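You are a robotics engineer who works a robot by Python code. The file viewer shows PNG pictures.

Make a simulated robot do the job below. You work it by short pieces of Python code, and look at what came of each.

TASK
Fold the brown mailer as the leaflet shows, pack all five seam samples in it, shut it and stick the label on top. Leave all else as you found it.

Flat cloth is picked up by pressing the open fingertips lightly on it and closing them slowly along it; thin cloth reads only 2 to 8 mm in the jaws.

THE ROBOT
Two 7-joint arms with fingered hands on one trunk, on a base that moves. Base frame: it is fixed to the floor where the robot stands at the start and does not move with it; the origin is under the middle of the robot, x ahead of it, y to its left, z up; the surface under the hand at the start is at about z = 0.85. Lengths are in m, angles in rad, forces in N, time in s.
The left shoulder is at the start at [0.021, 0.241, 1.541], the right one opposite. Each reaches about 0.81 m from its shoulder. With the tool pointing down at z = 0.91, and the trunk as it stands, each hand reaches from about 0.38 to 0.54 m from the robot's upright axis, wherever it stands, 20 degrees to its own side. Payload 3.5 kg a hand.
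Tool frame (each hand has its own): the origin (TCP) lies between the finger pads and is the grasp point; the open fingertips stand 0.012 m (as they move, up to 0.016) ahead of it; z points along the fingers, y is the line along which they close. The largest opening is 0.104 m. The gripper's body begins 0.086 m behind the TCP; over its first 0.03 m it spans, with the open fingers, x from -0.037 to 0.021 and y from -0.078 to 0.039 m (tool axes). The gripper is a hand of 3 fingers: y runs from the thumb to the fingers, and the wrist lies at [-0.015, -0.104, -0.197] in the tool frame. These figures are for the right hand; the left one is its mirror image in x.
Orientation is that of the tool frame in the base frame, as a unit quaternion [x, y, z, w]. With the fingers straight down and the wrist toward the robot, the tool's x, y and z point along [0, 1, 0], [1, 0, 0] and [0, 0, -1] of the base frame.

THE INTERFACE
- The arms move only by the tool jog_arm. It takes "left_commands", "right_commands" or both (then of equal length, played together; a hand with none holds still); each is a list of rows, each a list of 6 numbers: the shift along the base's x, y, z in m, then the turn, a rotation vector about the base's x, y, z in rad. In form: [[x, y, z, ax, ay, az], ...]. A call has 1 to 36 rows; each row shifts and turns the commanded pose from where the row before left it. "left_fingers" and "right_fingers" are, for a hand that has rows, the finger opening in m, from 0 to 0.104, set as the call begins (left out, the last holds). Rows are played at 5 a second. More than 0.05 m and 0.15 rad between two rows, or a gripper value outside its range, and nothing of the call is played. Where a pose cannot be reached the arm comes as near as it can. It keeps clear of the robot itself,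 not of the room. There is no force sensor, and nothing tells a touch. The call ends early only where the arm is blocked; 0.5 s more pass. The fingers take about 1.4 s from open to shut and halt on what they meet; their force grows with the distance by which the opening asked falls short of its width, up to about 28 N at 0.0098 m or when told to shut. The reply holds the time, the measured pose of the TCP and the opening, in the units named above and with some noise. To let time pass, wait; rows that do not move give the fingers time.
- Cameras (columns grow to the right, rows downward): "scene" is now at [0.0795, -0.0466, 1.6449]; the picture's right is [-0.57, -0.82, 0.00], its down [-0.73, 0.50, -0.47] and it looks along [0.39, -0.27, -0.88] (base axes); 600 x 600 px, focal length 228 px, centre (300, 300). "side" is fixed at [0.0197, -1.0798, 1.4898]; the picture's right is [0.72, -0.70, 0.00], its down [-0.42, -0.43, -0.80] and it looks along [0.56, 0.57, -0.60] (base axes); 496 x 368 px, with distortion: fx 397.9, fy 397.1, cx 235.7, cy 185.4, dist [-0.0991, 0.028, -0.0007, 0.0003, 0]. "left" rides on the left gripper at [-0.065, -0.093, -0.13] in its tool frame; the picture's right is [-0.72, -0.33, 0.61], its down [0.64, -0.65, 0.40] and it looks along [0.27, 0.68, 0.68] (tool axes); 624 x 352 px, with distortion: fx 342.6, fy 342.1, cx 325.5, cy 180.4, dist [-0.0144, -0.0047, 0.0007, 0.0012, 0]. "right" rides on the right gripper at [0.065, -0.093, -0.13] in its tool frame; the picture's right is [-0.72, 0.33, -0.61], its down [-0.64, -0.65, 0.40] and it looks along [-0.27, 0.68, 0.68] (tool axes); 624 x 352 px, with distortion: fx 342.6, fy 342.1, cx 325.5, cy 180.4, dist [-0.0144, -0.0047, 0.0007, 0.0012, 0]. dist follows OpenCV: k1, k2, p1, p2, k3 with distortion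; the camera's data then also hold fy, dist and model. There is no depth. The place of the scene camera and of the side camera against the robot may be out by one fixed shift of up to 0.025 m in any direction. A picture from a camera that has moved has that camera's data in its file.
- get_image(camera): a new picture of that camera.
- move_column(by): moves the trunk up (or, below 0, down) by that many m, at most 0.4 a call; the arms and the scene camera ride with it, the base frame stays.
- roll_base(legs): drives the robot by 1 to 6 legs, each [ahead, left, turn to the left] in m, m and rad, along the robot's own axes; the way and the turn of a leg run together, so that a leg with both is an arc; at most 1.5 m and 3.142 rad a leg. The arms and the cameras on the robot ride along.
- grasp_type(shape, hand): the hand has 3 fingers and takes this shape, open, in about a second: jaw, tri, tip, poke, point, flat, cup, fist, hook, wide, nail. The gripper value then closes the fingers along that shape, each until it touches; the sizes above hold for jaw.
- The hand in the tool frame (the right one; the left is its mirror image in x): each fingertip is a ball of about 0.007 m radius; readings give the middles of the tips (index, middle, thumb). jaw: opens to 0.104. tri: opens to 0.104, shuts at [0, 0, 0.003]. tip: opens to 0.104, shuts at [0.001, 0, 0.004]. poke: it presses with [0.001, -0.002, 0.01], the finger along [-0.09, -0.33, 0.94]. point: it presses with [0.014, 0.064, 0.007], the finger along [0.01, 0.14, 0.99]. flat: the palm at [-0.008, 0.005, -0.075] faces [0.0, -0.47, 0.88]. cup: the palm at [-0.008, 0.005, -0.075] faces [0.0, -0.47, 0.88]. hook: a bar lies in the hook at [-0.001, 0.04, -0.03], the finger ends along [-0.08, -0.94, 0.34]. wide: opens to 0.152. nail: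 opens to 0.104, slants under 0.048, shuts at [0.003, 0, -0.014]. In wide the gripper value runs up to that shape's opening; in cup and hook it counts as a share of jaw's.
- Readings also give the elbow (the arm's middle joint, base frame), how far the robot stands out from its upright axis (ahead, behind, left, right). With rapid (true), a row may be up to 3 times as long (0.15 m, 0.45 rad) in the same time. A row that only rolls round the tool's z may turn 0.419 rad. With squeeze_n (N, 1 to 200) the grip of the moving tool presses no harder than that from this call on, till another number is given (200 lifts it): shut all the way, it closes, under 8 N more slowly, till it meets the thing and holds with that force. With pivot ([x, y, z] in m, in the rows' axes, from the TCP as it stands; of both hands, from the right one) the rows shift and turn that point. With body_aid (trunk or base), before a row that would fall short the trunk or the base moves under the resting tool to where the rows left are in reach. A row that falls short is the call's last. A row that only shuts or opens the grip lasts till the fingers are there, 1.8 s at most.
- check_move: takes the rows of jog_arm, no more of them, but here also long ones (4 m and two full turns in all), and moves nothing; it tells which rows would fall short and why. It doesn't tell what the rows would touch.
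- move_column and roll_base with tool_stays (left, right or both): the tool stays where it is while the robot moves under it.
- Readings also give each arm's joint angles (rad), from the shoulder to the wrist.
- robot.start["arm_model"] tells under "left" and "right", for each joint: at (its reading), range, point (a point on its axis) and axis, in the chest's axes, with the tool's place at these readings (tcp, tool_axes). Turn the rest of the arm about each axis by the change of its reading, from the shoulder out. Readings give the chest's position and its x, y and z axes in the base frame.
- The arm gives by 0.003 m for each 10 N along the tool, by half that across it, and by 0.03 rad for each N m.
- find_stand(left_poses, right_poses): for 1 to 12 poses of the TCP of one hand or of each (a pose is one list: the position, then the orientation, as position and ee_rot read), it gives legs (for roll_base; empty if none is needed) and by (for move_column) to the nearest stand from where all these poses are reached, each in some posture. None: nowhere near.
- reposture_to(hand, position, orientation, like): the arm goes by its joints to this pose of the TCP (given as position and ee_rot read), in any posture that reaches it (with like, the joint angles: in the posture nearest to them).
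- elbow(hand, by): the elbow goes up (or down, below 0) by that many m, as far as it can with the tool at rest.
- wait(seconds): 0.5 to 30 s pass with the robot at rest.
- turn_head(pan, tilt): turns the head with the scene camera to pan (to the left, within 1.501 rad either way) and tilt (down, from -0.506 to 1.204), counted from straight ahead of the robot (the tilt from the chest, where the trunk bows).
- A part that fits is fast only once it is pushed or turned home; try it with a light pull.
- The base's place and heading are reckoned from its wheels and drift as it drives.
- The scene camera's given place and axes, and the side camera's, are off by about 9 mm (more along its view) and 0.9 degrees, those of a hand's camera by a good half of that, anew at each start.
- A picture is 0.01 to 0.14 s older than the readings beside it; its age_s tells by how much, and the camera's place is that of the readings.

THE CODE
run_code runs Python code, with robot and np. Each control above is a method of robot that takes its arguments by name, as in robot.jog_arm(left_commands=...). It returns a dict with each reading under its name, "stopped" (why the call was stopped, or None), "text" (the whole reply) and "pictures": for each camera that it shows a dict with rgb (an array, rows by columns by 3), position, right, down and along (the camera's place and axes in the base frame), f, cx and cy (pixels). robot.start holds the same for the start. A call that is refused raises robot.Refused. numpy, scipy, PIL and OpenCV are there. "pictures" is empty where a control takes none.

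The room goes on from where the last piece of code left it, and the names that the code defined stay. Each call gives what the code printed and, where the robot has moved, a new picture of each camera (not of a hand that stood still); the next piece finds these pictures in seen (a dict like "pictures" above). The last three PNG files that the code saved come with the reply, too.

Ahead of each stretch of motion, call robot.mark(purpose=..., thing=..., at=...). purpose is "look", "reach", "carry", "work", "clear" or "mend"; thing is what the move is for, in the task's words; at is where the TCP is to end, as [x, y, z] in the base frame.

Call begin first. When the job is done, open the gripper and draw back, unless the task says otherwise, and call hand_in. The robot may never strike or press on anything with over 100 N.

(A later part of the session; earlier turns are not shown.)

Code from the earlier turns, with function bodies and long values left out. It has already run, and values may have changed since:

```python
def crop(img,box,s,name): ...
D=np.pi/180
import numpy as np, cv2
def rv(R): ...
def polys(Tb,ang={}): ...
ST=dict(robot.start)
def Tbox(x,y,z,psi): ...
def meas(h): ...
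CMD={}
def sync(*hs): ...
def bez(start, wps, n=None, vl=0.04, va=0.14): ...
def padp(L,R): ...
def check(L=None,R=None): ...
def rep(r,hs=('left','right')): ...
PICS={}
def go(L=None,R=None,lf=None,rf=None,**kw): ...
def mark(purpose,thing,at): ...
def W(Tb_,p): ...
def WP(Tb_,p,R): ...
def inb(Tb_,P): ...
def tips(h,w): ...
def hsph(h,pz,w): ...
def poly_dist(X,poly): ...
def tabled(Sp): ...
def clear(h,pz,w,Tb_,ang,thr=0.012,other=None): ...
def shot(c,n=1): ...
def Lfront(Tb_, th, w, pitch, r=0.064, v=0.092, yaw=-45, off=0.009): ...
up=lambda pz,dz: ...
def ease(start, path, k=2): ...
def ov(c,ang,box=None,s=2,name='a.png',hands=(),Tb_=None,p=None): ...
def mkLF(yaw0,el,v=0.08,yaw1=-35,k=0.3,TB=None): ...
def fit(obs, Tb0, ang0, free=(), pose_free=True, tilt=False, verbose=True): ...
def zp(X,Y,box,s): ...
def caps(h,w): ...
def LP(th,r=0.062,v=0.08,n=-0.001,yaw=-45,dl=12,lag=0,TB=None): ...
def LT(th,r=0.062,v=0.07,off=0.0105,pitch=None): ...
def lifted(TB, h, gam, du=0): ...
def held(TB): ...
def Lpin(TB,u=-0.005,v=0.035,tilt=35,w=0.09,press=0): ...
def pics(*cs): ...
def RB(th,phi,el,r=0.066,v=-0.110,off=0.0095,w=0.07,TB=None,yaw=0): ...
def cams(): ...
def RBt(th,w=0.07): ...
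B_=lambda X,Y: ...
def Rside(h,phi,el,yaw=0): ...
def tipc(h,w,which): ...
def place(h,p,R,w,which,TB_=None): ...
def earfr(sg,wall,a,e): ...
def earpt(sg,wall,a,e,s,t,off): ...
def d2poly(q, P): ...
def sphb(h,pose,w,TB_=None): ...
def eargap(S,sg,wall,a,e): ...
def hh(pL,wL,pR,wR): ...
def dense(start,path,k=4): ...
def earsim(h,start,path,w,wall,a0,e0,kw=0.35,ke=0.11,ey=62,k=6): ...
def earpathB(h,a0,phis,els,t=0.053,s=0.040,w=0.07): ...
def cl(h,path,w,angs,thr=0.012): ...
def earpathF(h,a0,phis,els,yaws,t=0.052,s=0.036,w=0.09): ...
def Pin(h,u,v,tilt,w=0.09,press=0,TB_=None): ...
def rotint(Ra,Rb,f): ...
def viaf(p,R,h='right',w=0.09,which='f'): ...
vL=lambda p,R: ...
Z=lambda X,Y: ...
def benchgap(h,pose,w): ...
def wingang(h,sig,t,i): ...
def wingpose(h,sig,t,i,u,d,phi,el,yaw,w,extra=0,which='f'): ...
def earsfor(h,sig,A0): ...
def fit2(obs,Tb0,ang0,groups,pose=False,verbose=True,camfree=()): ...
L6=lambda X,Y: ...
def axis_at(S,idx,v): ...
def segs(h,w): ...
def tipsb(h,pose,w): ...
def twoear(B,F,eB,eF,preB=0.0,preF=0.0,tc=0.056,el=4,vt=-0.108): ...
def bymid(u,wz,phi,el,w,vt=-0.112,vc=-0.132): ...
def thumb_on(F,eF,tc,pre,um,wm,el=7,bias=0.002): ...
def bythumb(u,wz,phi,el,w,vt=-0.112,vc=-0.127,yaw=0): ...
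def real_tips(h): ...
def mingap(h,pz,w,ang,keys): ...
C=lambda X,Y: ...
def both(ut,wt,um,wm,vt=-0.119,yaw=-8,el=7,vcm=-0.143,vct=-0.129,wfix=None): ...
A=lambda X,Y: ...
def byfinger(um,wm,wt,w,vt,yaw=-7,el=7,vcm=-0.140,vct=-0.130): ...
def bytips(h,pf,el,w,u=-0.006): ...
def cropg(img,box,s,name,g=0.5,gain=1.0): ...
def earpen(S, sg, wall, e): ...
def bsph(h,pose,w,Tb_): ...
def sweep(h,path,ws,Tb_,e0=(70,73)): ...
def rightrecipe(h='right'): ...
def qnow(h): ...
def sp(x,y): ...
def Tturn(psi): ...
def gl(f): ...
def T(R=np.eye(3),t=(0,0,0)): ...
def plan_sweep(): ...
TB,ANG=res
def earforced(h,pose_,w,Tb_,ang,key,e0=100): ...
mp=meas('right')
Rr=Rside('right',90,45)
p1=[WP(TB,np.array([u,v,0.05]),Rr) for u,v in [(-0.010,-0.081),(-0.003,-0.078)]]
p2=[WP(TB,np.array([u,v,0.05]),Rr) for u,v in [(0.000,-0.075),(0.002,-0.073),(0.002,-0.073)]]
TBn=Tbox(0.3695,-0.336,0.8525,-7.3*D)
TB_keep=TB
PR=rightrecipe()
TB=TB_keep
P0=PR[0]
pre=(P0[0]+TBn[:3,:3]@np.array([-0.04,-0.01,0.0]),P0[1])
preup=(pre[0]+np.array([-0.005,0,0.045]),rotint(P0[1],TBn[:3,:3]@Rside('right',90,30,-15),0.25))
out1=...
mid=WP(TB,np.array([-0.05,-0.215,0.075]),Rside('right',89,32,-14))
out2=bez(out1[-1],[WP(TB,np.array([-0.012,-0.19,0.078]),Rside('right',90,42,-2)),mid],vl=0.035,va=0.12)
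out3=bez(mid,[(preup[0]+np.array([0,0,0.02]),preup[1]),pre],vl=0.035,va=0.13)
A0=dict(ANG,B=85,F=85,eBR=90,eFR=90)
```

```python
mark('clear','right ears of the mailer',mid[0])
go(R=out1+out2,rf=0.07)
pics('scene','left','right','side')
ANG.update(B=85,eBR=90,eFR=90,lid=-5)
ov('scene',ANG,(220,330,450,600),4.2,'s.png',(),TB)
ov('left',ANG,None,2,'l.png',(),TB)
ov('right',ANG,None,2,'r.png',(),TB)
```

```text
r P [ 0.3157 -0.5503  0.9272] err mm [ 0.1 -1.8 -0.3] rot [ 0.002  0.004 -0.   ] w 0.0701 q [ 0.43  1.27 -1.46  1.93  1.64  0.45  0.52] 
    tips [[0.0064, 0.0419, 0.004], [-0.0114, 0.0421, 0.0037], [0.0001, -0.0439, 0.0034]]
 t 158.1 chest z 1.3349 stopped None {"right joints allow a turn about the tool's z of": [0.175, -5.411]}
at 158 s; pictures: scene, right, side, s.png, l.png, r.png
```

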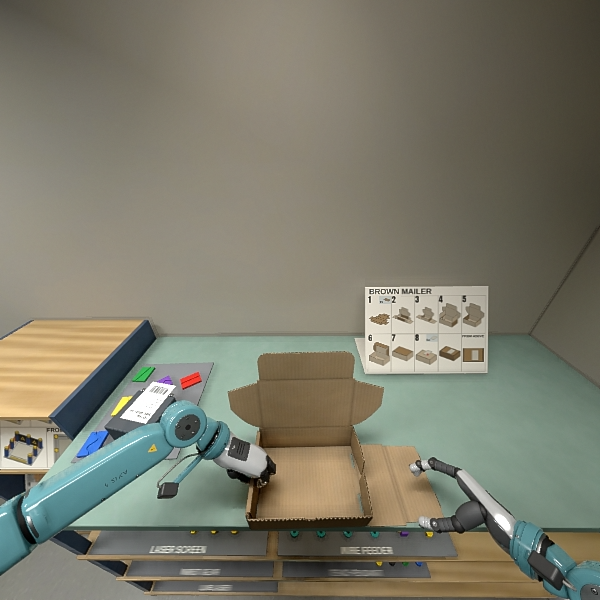

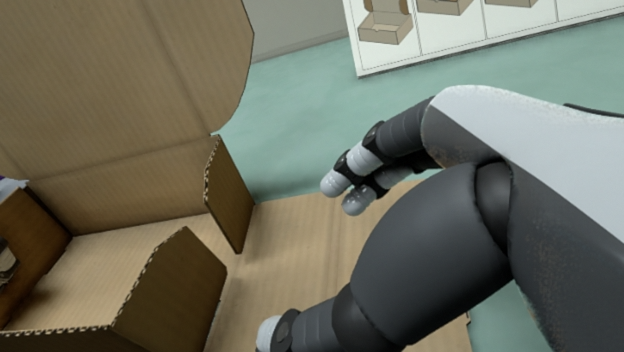

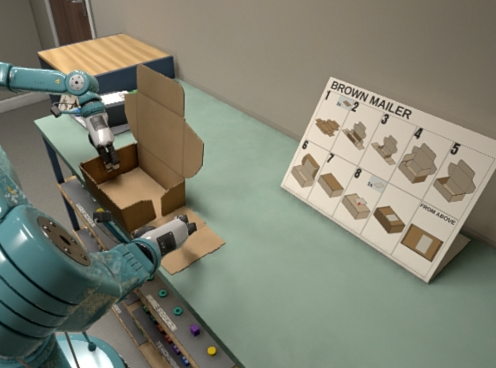

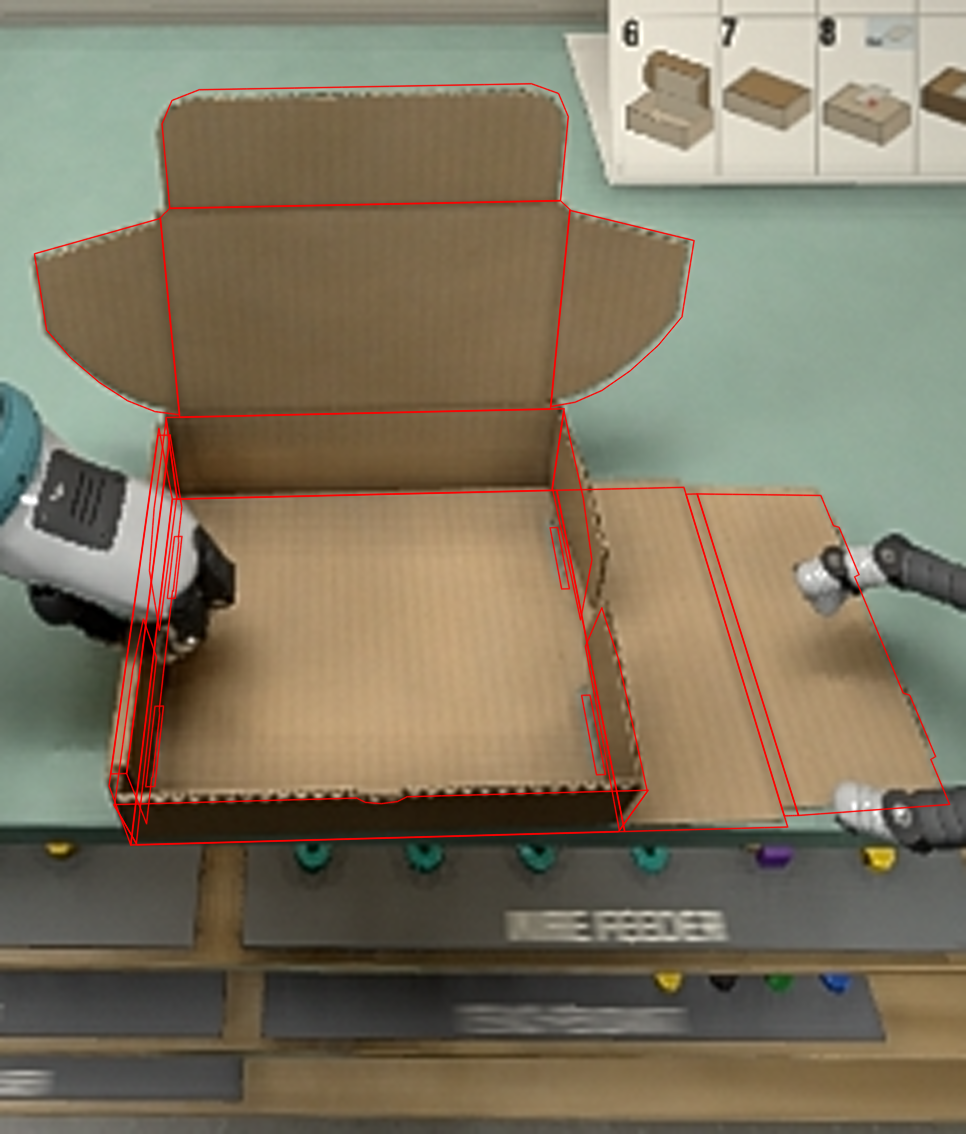

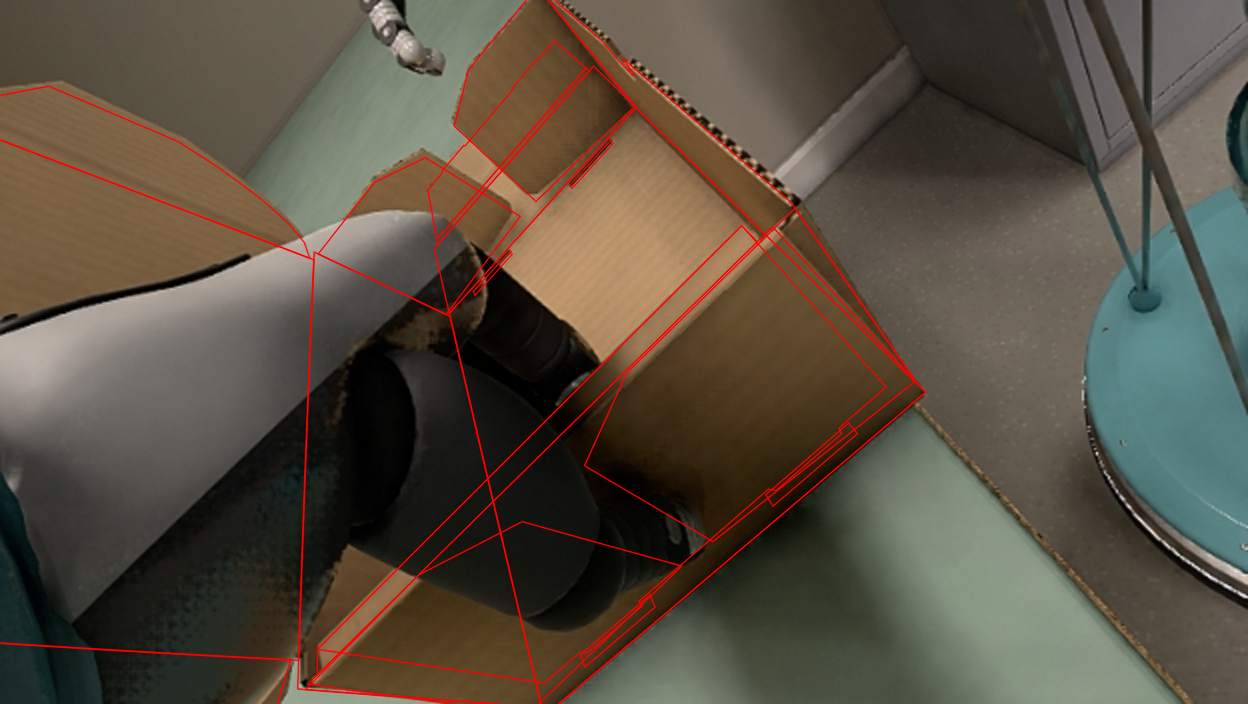

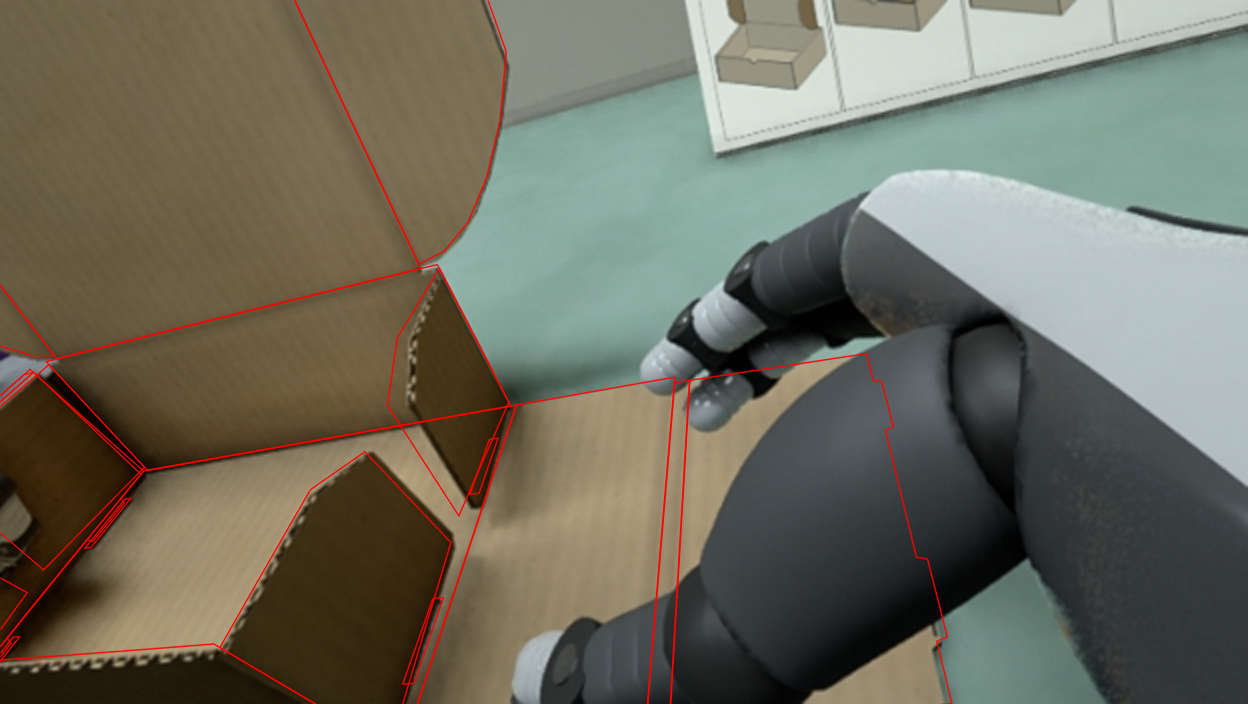

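```python
ANG.update(eBR=85,eFR=90,F=85.5,B=85)
wL=0.075
pin=Pin('left',0.003,0.042,14,wL,0.003,TB)
print(np.round(rv(pin[1]@(TB[:3,:3]@Rside('left',180,90)).T)/D,1), np.round(tipsb('left',pin,wL),4))
Rm=lambda f: rotint(CMD['left'][1],pin[1],f)
def th(u,v,w,f):
    R=Rm(f); return (W(TB,np.array([u,v,w]))-R@tips('left',wL)[2],R)
print(np.round(tipsb('left',CMD['left'],wL),4))
Lp=[CMD['left'],th(-0.010,0.162,0.055,0.1),th(-0.008,0.156,0.085,0.2),th(-0.005,0.138,0.101,0.3),th(-0.002,0.118,0.100,0.4),th(0,0.114,0.092,0.45),th(0,0.114,0.085,0.45),th(0,0.114,0.0845,0.45),th(0,0.114,0.0845,0.45),th(0,0.112,0.095,0.5),th(0.001,0.098,0.097,0.6),th(0.002,0.088,0.078,0.75),th(0.003,0.086,0.045,0.9)]
Lp+=[(pin[0]+np.array([0,0,0.012]),pin[1]),pin]
for p in Lp: print(np.round(tipsb('left',p,wL)[[0,2]],3).tolist(),clear('left',p,wL,TB,ANG,0.01))
print(check(L=Lp,R=out3))
```

```text
[ -1.8 -13.9   0.1] [[ 0.0002 -0.003   0.004 ]
 [ 0.0167 -0.0029  0.0081]
 [ 0.0058  0.087   0.005 ]]
[[-0.0191  0.0735  0.0341]
 [-0.0021  0.0725  0.0341]
 [-0.0077  0.163   0.0319]]
[[-0.019, 0.074, 0.034], [-0.008, 0.163, 0.032]] {}
[[-0.021, 0.072, 0.057], [-0.01, 0.162, 0.055]] {}
[[-0.018, 0.066, 0.086], [-0.008, 0.156, 0.085]] {}
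[[-0.015, 0.048, 0.102], [-0.005, 0.138, 0.101]] {}
[[-0.011, 0.028, 0.101], [-0.002, 0.118, 0.1]] {}
[[-0.009, 0.024, 0.093], [-0.0, 0.114, 0.092]] {'sL': '6(y-45,z2)', 'tL': '5(y-45,z2)', 'iL': '5(y-45,z2)'}
[[-0.009, 0.024, 0.086], [-0.0, 0.114, 0.085]] {'sL': '0(y-45,z2)', 'tL': '-1(y-45,z2)', 'iL': '-1(y-45,z2)'}
[[-0.009, 0.024, 0.085], [-0.0, 0.114, 0.085]] {'sL': '0(y-45,z2)', 'tL': '-2(y-45,z2)', 'iL': '-2(y-45,z2)'}
[[-0.009, 0.024, 0.085], [-0.0, 0.114, 0.085]] {'sL': '0(y-45,z2)', 'tL': '-2(y-45,z2)', 'iL': '-2(y-45,z2)'}
[[-0.009, 0.022, 0.095], [-0.0, 0.112, 0.095]] {'sL': '9(y-45,z2)', 'tL': '8(y-45,z2)', 'iL': '8(y-45,z2)'}
[[-0.007, 0.008, 0.097], [0.001, 0.098, 0.097]] {}
[[-0.005, -0.002, 0.078], [0.002, 0.088, 0.078]] {}
[[-0.003, -0.004, 0.044], [0.003, 0.086, 0.045]] {}
[[0.0, -0.003, 0.016], [0.006, 0.087, 0.017]] {'base': '8(y44,z4)'}
[[0.0, -0.003, 0.004], [0.006, 0.087, 0.005]] {'base': '-3(y44,z4)', 'table': '0(y44,z4)'}
check(15 rows/1): every row is in reach
True
at 158 s; pictures: scene, side
```

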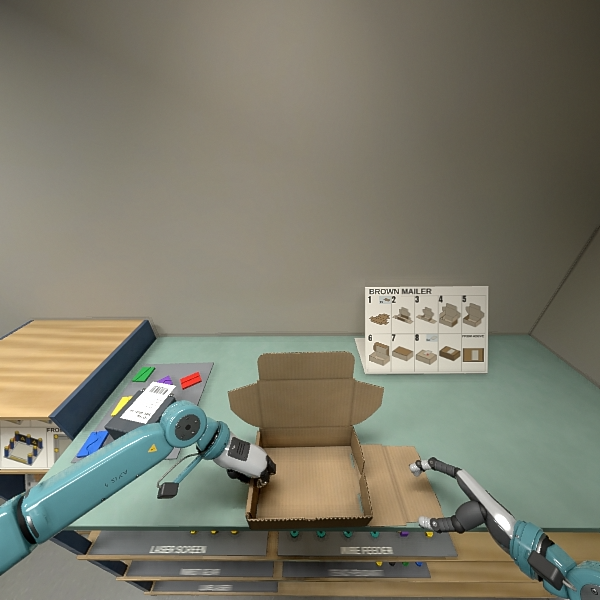

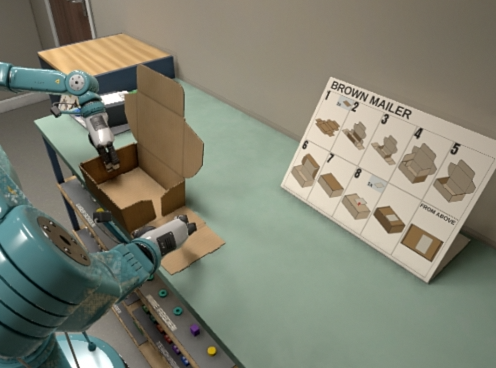

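```python
mark('work','top of the left inner wall',Lp[8][0])
go(L=Lp[:9],R=out3,lf=wL)
print([l for l in ST['text'].split('\n') if not l.startswith(('left_','right_','chest','head ','trunk','robot','stands'))])
print(real_tips('left'))
pics('scene','left','right','side')
ov('scene',ANG,(220,330,450,600),4.2,'s.png',(),TB)
ov('left',ANG,None,2,'l.png',(),TB)
crop(PICS['side']['rgb'],(60,100,230,280),6,'sd.png')
```

```text
l P [ 0.3796 -0.2682  0.94  ] err mm [-1.6  0.2 -1.1] rot [0.004 0.004 0.   ] w 0.0749 q [ 0.68  0.58 -1.02  1.81 -1.98  1.08  2.41] 
    tips [[-0.0061, 0.0435, 0.0038], [0.0106, 0.0451, 0.0034], [0.0003, -0.0461, 0.0035]]
 r P [ 0.2009 -0.5492  0.8361] err mm [ 0.3 -1.  -0.8] rot [ 0.002 -0.001  0.   ] w 0.0701 q [-0.04  0.75 -1.52  1.28  1.41  1.42  1.07] 
    tips [[0.0064, 0.0419, 0.004], [-0.0114, 0.0421, 0.0037], [0.0001, -0.0439, 0.0034]]
 t 160.1 chest z 1.3355 stopped None {"left joints allow a turn about the tool's z of": [4.887, -0.698], "right joints allow a turn about the tool's z of": [1.571, -0.873]}
['clock: 160.1', "left joints allow a turn about the tool's z of: [4.887, -0.698]", "right joints allow a turn about the tool's z of: [1.571, -0.873]"]
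[[-0.0106  0.0253  0.084 ]
 [ 0.0059  0.0232  0.0862]
 [-0.0013  0.1146  0.0831]]
at 160 s; pictures: scene, right, left, side, s.png, l.png, sd.png
```

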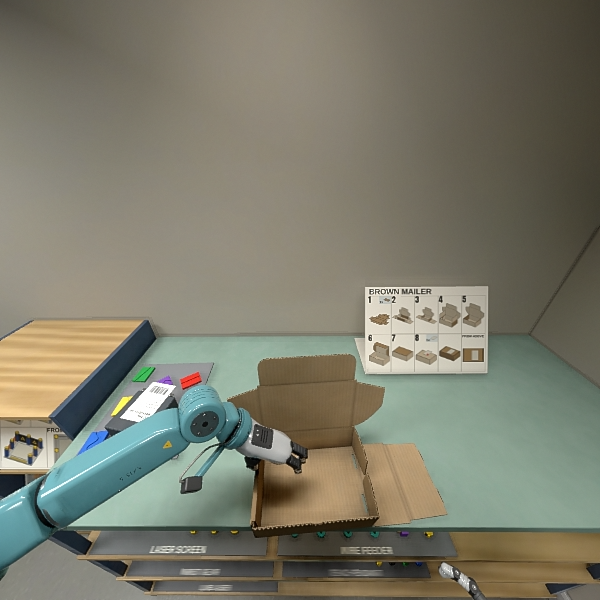

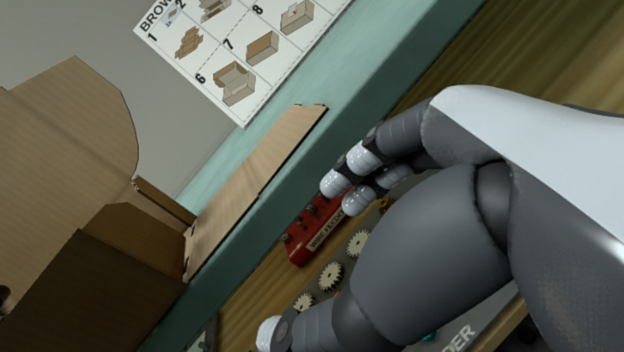

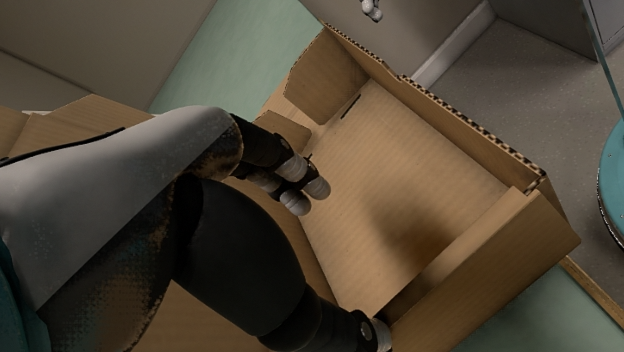

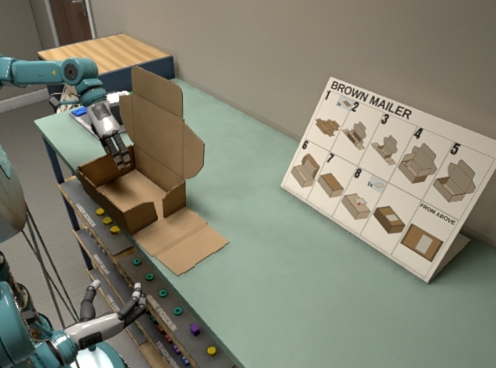

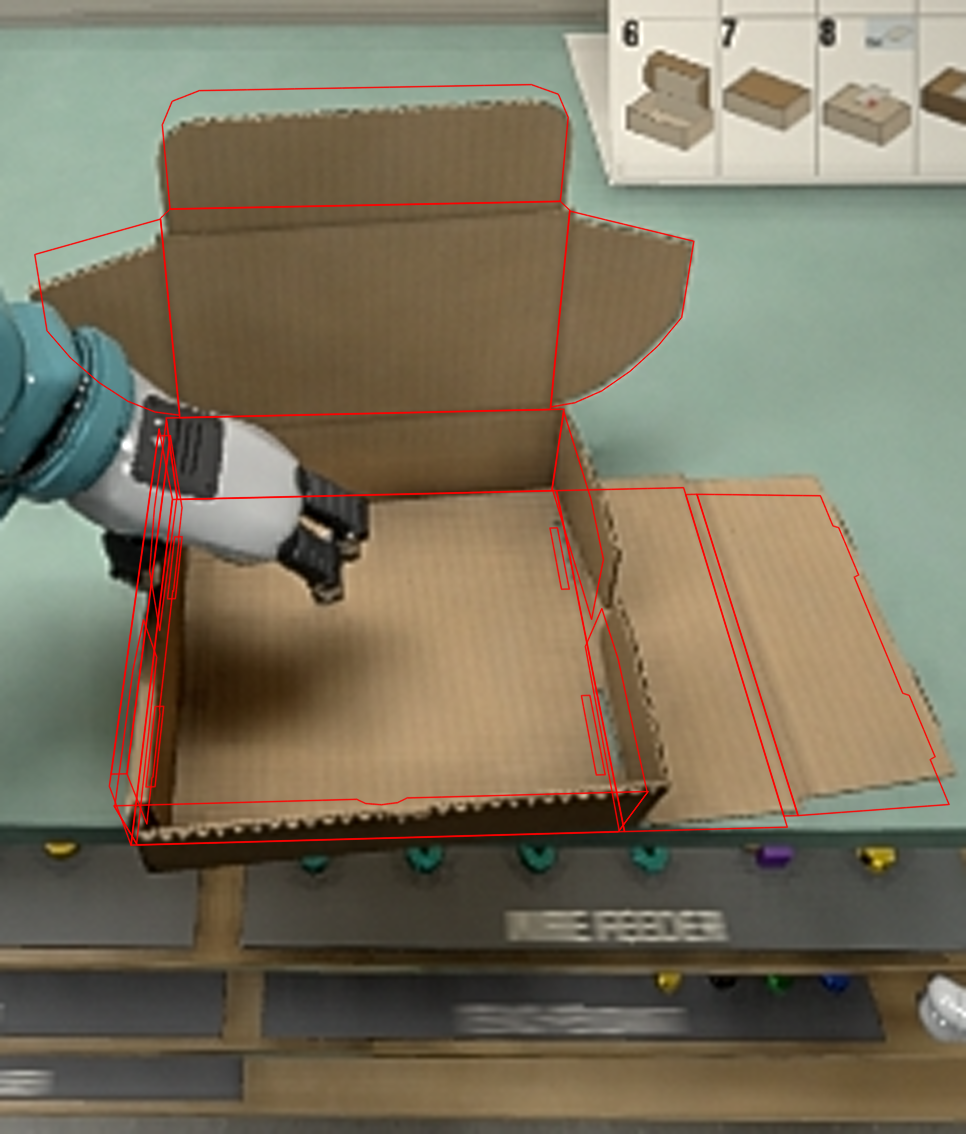

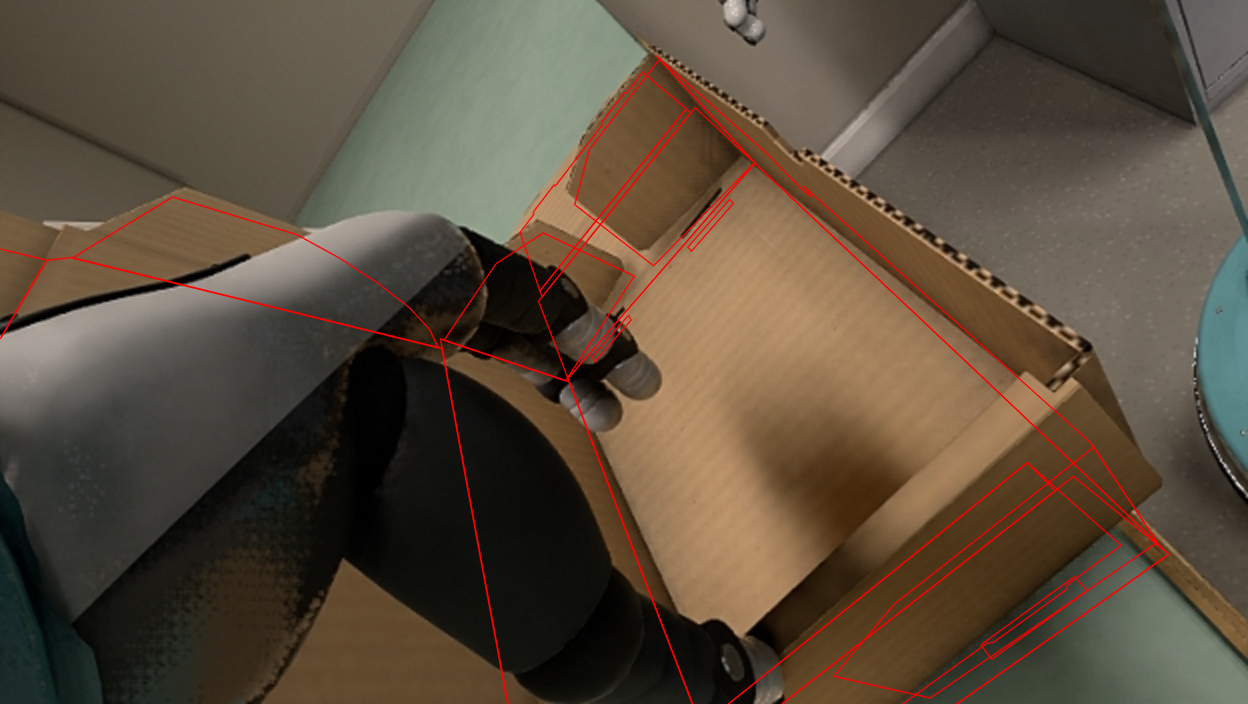

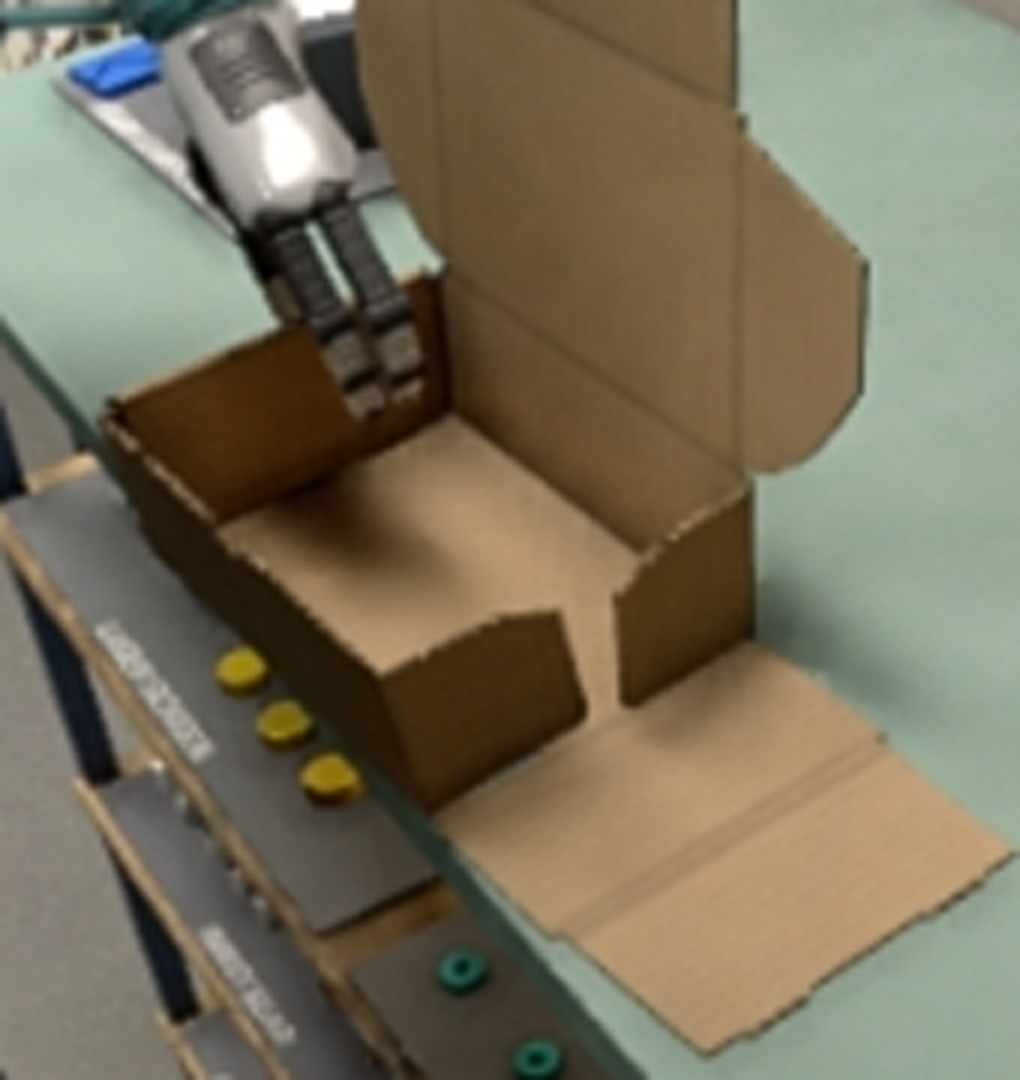

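```python
sc,lc,rc,sd=cams()
def dp(x,y): return zp(x,y,(60,100),6)
obs=[(sc,sp(565,410),'B',(0.156,-0.1165)),(sc,sp(692,237),'dR',(0.279,-0.1775)),(sc,sp(30,293),'dL',(0.279,0.1775)),(sc,sp(138,836),'F',(-0.156,0.1165)),(sc,sp(667,785),'F',(-0.156,-0.1165)),
     (sc,sp(817,476),'iR',(0.071,-0.282)),(sc,sp(954,773),'iR',(-0.071,-0.282)),(sc,sp(683,473),'sR',(0.0775,-0.199)),
     (sd,dp(708,1052),'iR',(-0.071,-0.282)),(sd,dp(1015,853),'iR',(0.071,-0.282)),(sd,dp(752,640),'base',(0.0775,-0.1195)),(sd,dp(383,677),'F',(-0.156,-0.1165)),(sd,dp(752,482),'B',(0.156,-0.1165)),(sd,dp(615,597),'eBR',(0.1375,-0.1885)),(sd,dp(558,612),'eFR',(-0.1375,-0.1885)),
     (lc,Z(1088,347),'F',(-0.156,0.1165)),(lc,Z(650,50),'F',(-0.156,-0.1165)),(lc,Z(568,190),'eFR',(-0.1375,-0.1885)),(lc,Z(1160,485),'base',(-0.0775,0.122)),(lc,Z(1076,378),'sL',(-0.0775,0.199,-0.0025)),(lc,Z(1028,371),'tL',(-0.0735,0.2075,-0.0025)),(lc,Z(682,236),'base',(-0.0245,-0.113)),(lc,Z(720,190),'base',(-0.0565,-0.113))]
res=fit2(obs,TB,ANG,[['B'],['F'],['eBR'],['eFR'],['lid']],pose=True)
TB,ANG=res
print(real_tips('left'))
ov('left',ANG,(300,100,624,352),4,'l.png',(),TB)
```

```text
pos [ 0.3725 -0.3455  0.8525] yaw -0.2 {"['B']": 85.8, "['F']": 85.4, "['eBR']": 84.4, "['eFR']": 87.2, "['lid']": -4.3} cam [] res [1.3 1.6 1.4 2.2 2.6 0.6 1.8 1.3 2.  1.  1.8 0.4 0.  0.  1.2 0.3 3.  2.1 7.3 5.7 6.7 2.4 1. ]
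[[-0.0028  0.0345  0.084 ]
 [ 0.0135  0.0314  0.0862]
 [ 0.0117  0.1231  0.0831]]
at 160 s; pictures: l.png
```

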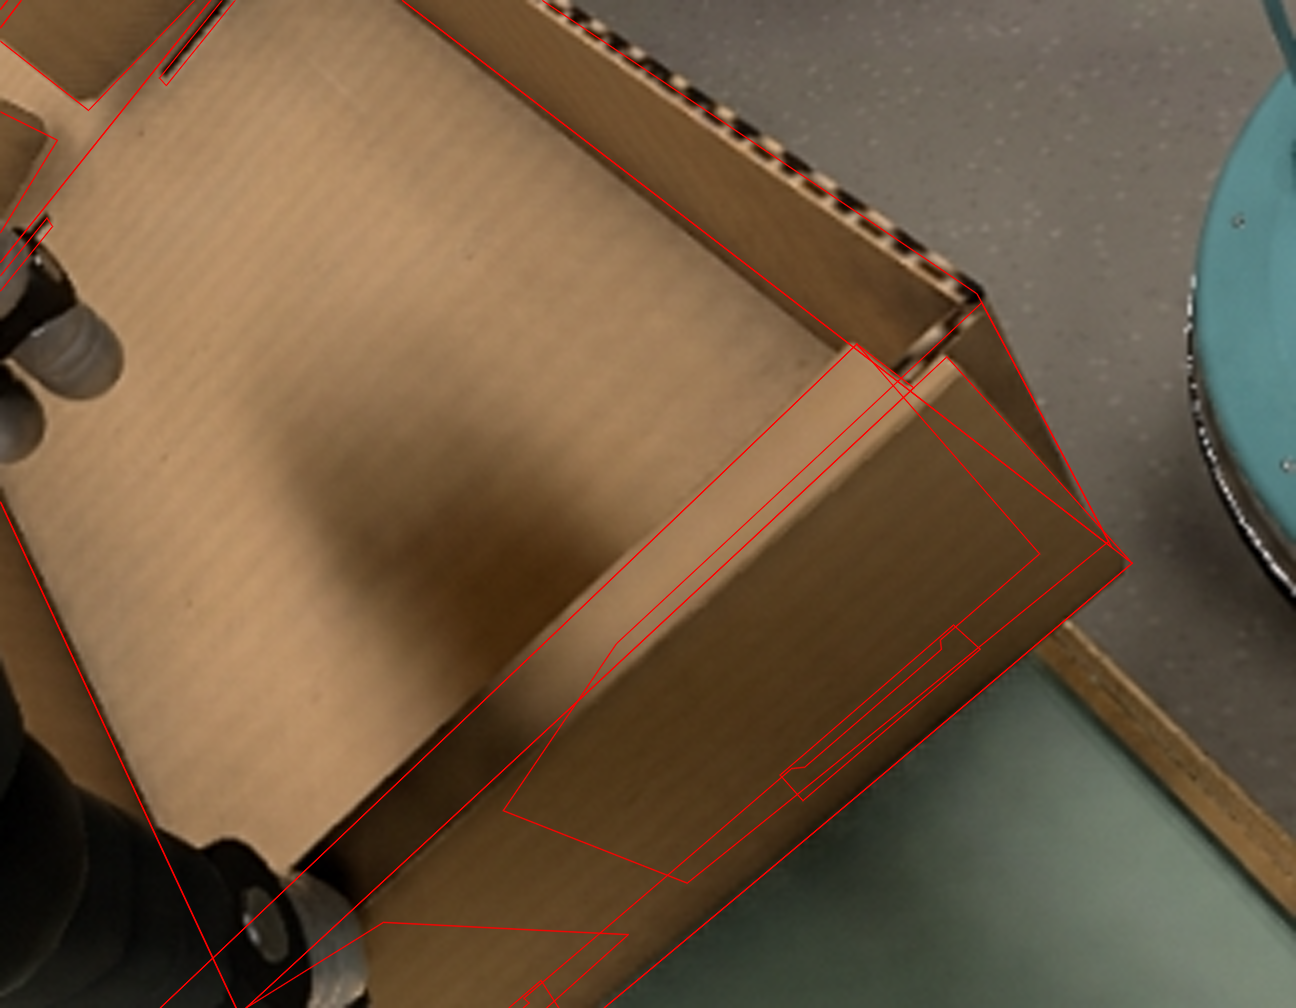

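```python
Rk=CMD['left'][1]
def thk(u,v,w): return (W(TB,np.array([u,v,w]))-Rk@tips('left',wL)[2],Rk)
print(np.round(tipsb('left',CMD['left'],wL),4))
Lq=[thk(0.011,0.122,0.093),thk(0.008,0.115,0.095),thk(0.006,0.1145,0.089),thk(0.006,0.1145,0.083),thk(0.006,0.1145,0.081)]
if check(L=Lq):
    mark('work','top of the left inner wall',Lq[-1][0])
    go(L=Lq)
    print([l for l in ST['text'].split('\n') if not l.startswith(('left_','right_','chest','head ','trunk','robot','stands'))])
    print(real_tips('left'))
    pics('scene','left','right','side')
    ov('left',ANG,(300,100,624,352),4,'l.png',(),TB)
```

```text
[[-0.0012  0.0333  0.0851]
 [ 0.0156  0.0318  0.0869]
 [ 0.0129  0.1224  0.0845]]
check(5 rows/1): every row is in reach
 l P [ 0.3741 -0.2767  0.9398] err mm [-0.1 -0.5  2.2] rot [ 0.012 -0.002 -0.001] w 0.0754 q [ 0.67  0.56 -1.03  1.83 -2.02  1.09  2.45] 
    tips [[-0.0061, 0.0435, 0.0038], [0.0106, 0.0451, 0.0034], [0.0013, -0.048, 0.0019]]
 t 161.5 chest z 1.3359 stopped None {"left joints allow a turn about the tool's z of": [4.887, -0.698]}
['clock: 161.5', "left joints allow a turn about the tool's z of: [4.887, -0.698]"]
[[-0.0083  0.026   0.0834]
 [ 0.008   0.0229  0.0857]
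 [ 0.0073  0.1164  0.0849]]
at 162 s; pictures: scene, left, side, l.png
```

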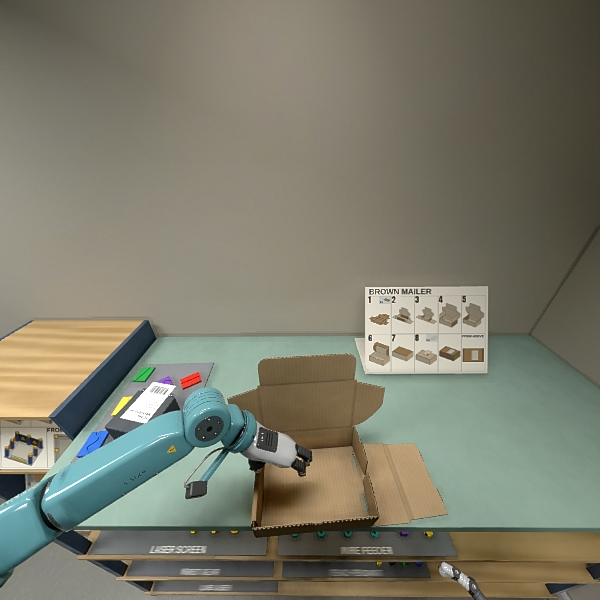

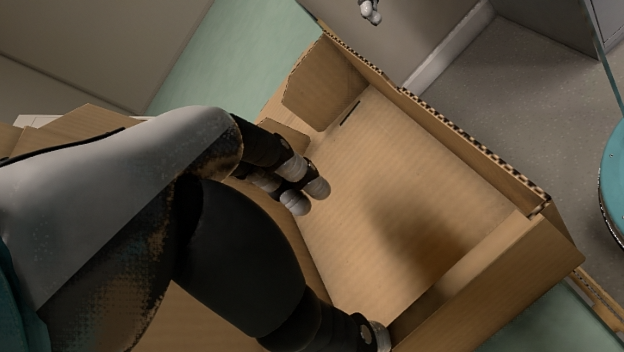

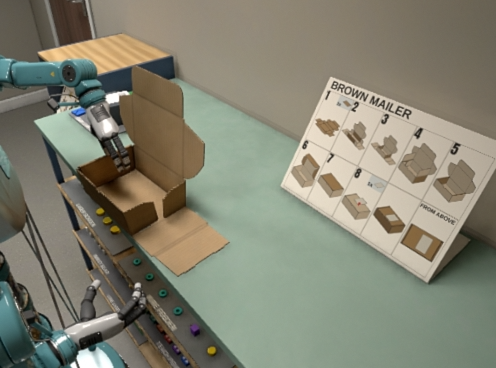

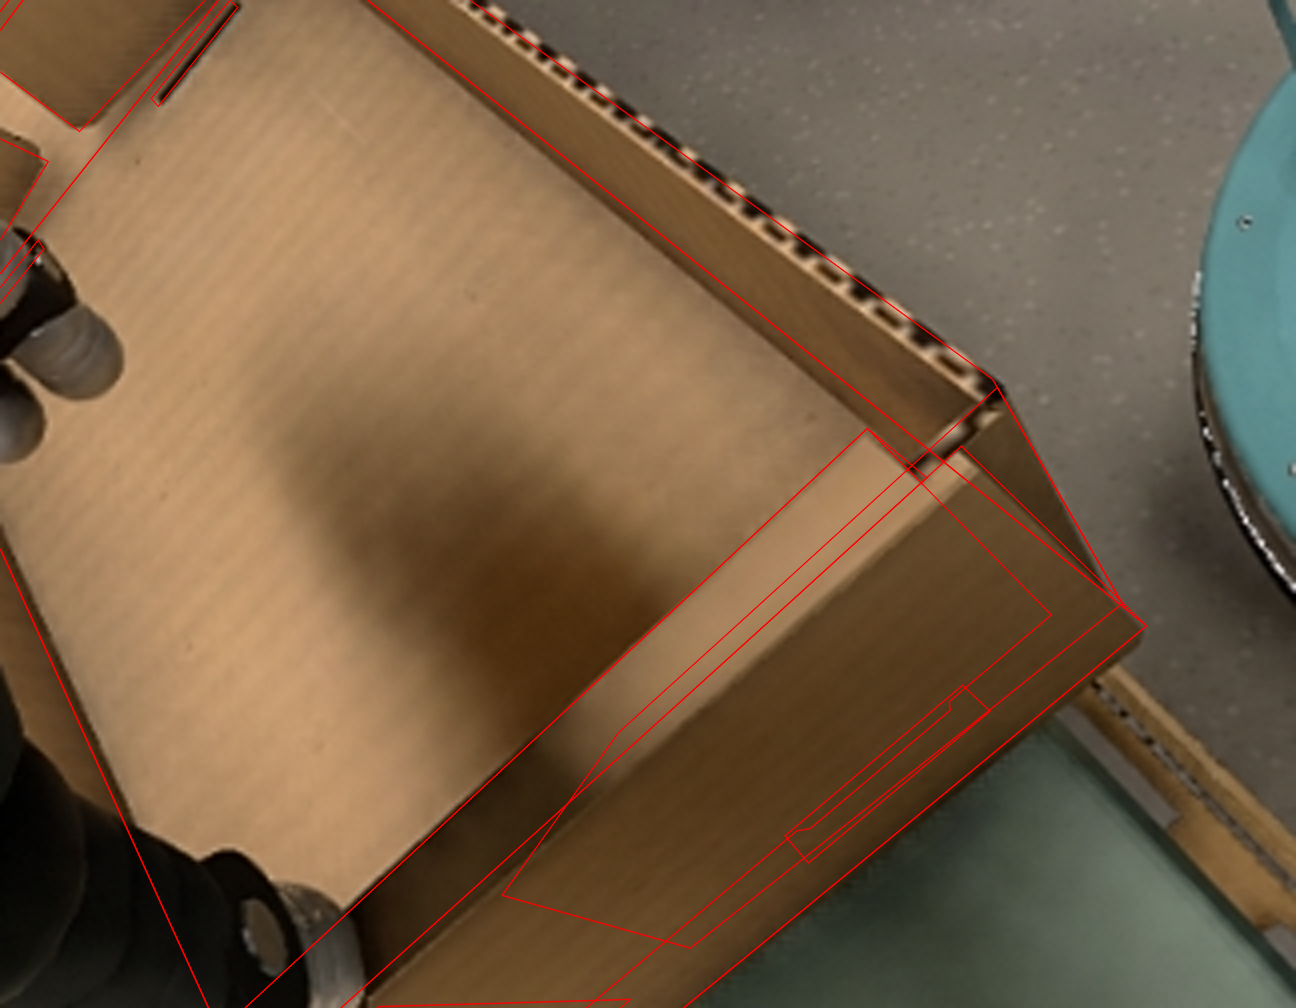

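```python
pin=Pin('left',0.003,0.042,14,wL,0.003,TB)
def th2(u,v,w,f):
    R=rotint(Rk,pin[1],f); return (W(TB,np.array([u,v,w]))-R@tips('left',wL)[2],R)
Lq=[th2(0.006,0.112,0.080,0),th2(0.006,0.112,0.080,0),th2(0.006,0.111,0.094,0.05),th2(0.005,0.098,0.097,0.25),th2(0.005,0.088,0.078,0.55),th2(0.005,0.086,0.045,0.85),(pin[0]+np.array([0,0,0.012]),pin[1]),pin,pin]
c0=TB[:3,3].copy(); ps0=np.arctan2(TB[1,0],TB[0,0])
Ld=[Pin('left',0.003,0.042,14,wL,0.003,Tbox(*(c0+(TBn[:3,3]-c0)*f),ps0+(-7.5*D-ps0)*f)) for f in (0.15,0.4,0.65,0.88,1.0)]
for p in Lq[2:]: print(clear('left',p,wL,TB,ANG,0.01))
print(clear('right',CMD['right'],0.07,TBn,ANG,0.03))
if check(L=Lq+Ld):
    mark('reach','floor of the mailer',Lq[-1][0])
    if go(L=Lq):
        mark('work','brown mailer',Ld[-1][0])
        go(L=Ld)
    TB=Tbox(*TBn[:3,3],-7.5*D)
    pics('scene','left','right','side')
    ov('scene',ANG,(220,330,450,600),4.2,'s.png',(),TB)
    ov('left',ANG,None,2,'l.png',(),TB)
    ov('right',ANG,None,2,'r.png',(),TB)
```

```text
{'sL': '9(y-45,z2)', 'tL': '7(y-45,z2)', 'iL': '7(y-45,z2)'}
{}
{}
{}
{'base': '8(y44,z4)'}
{'base': '-3(y44,z4)', 'table': '0(y44,z4)'}
{'base': '-3(y44,z4)', 'table': '0(y44,z4)'}
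{'iR': '29(y41,z4)'}
check(14 rows/1): every row is in reach
 l P [ 0.3772 -0.3066  0.8645] err mm [-0.5 -2.6  3.4] rot [-0.004 -0.002 -0.003] w 0.0760 q [ 0.54  0.46 -1.1   1.69 -2.34  0.84  2.5 ] 
    tips [[-0.0052, 0.0443, 0.004], [0.0114, 0.044, 0.0037], [0.0011, -0.0448, 0.003]]
 t 164.0 chest z 1.3361 stopped None {"left joints allow a turn about the tool's z of": [4.887, -0.349]}
 l P [ 0.3792 -0.2994  0.8654] err mm [-0.7 -3.9  4.3] rot [0.005 0.    0.007] w 0.0709 q [ 0.59  0.48 -1.13  1.65 -2.17  0.85  2.31] 
    tips [[-0.0058, 0.0441, 0.0039], [0.0114, 0.044, 0.0037], [-0.0006, -0.0405, 0.0036]]
 t 165.5 chest z 1.336 stopped None {"left joints allow a turn about the tool's z of": [4.538, -0.698]}
at 165 s; pictures: scene, left, side, s.png, l.png, r.png
```

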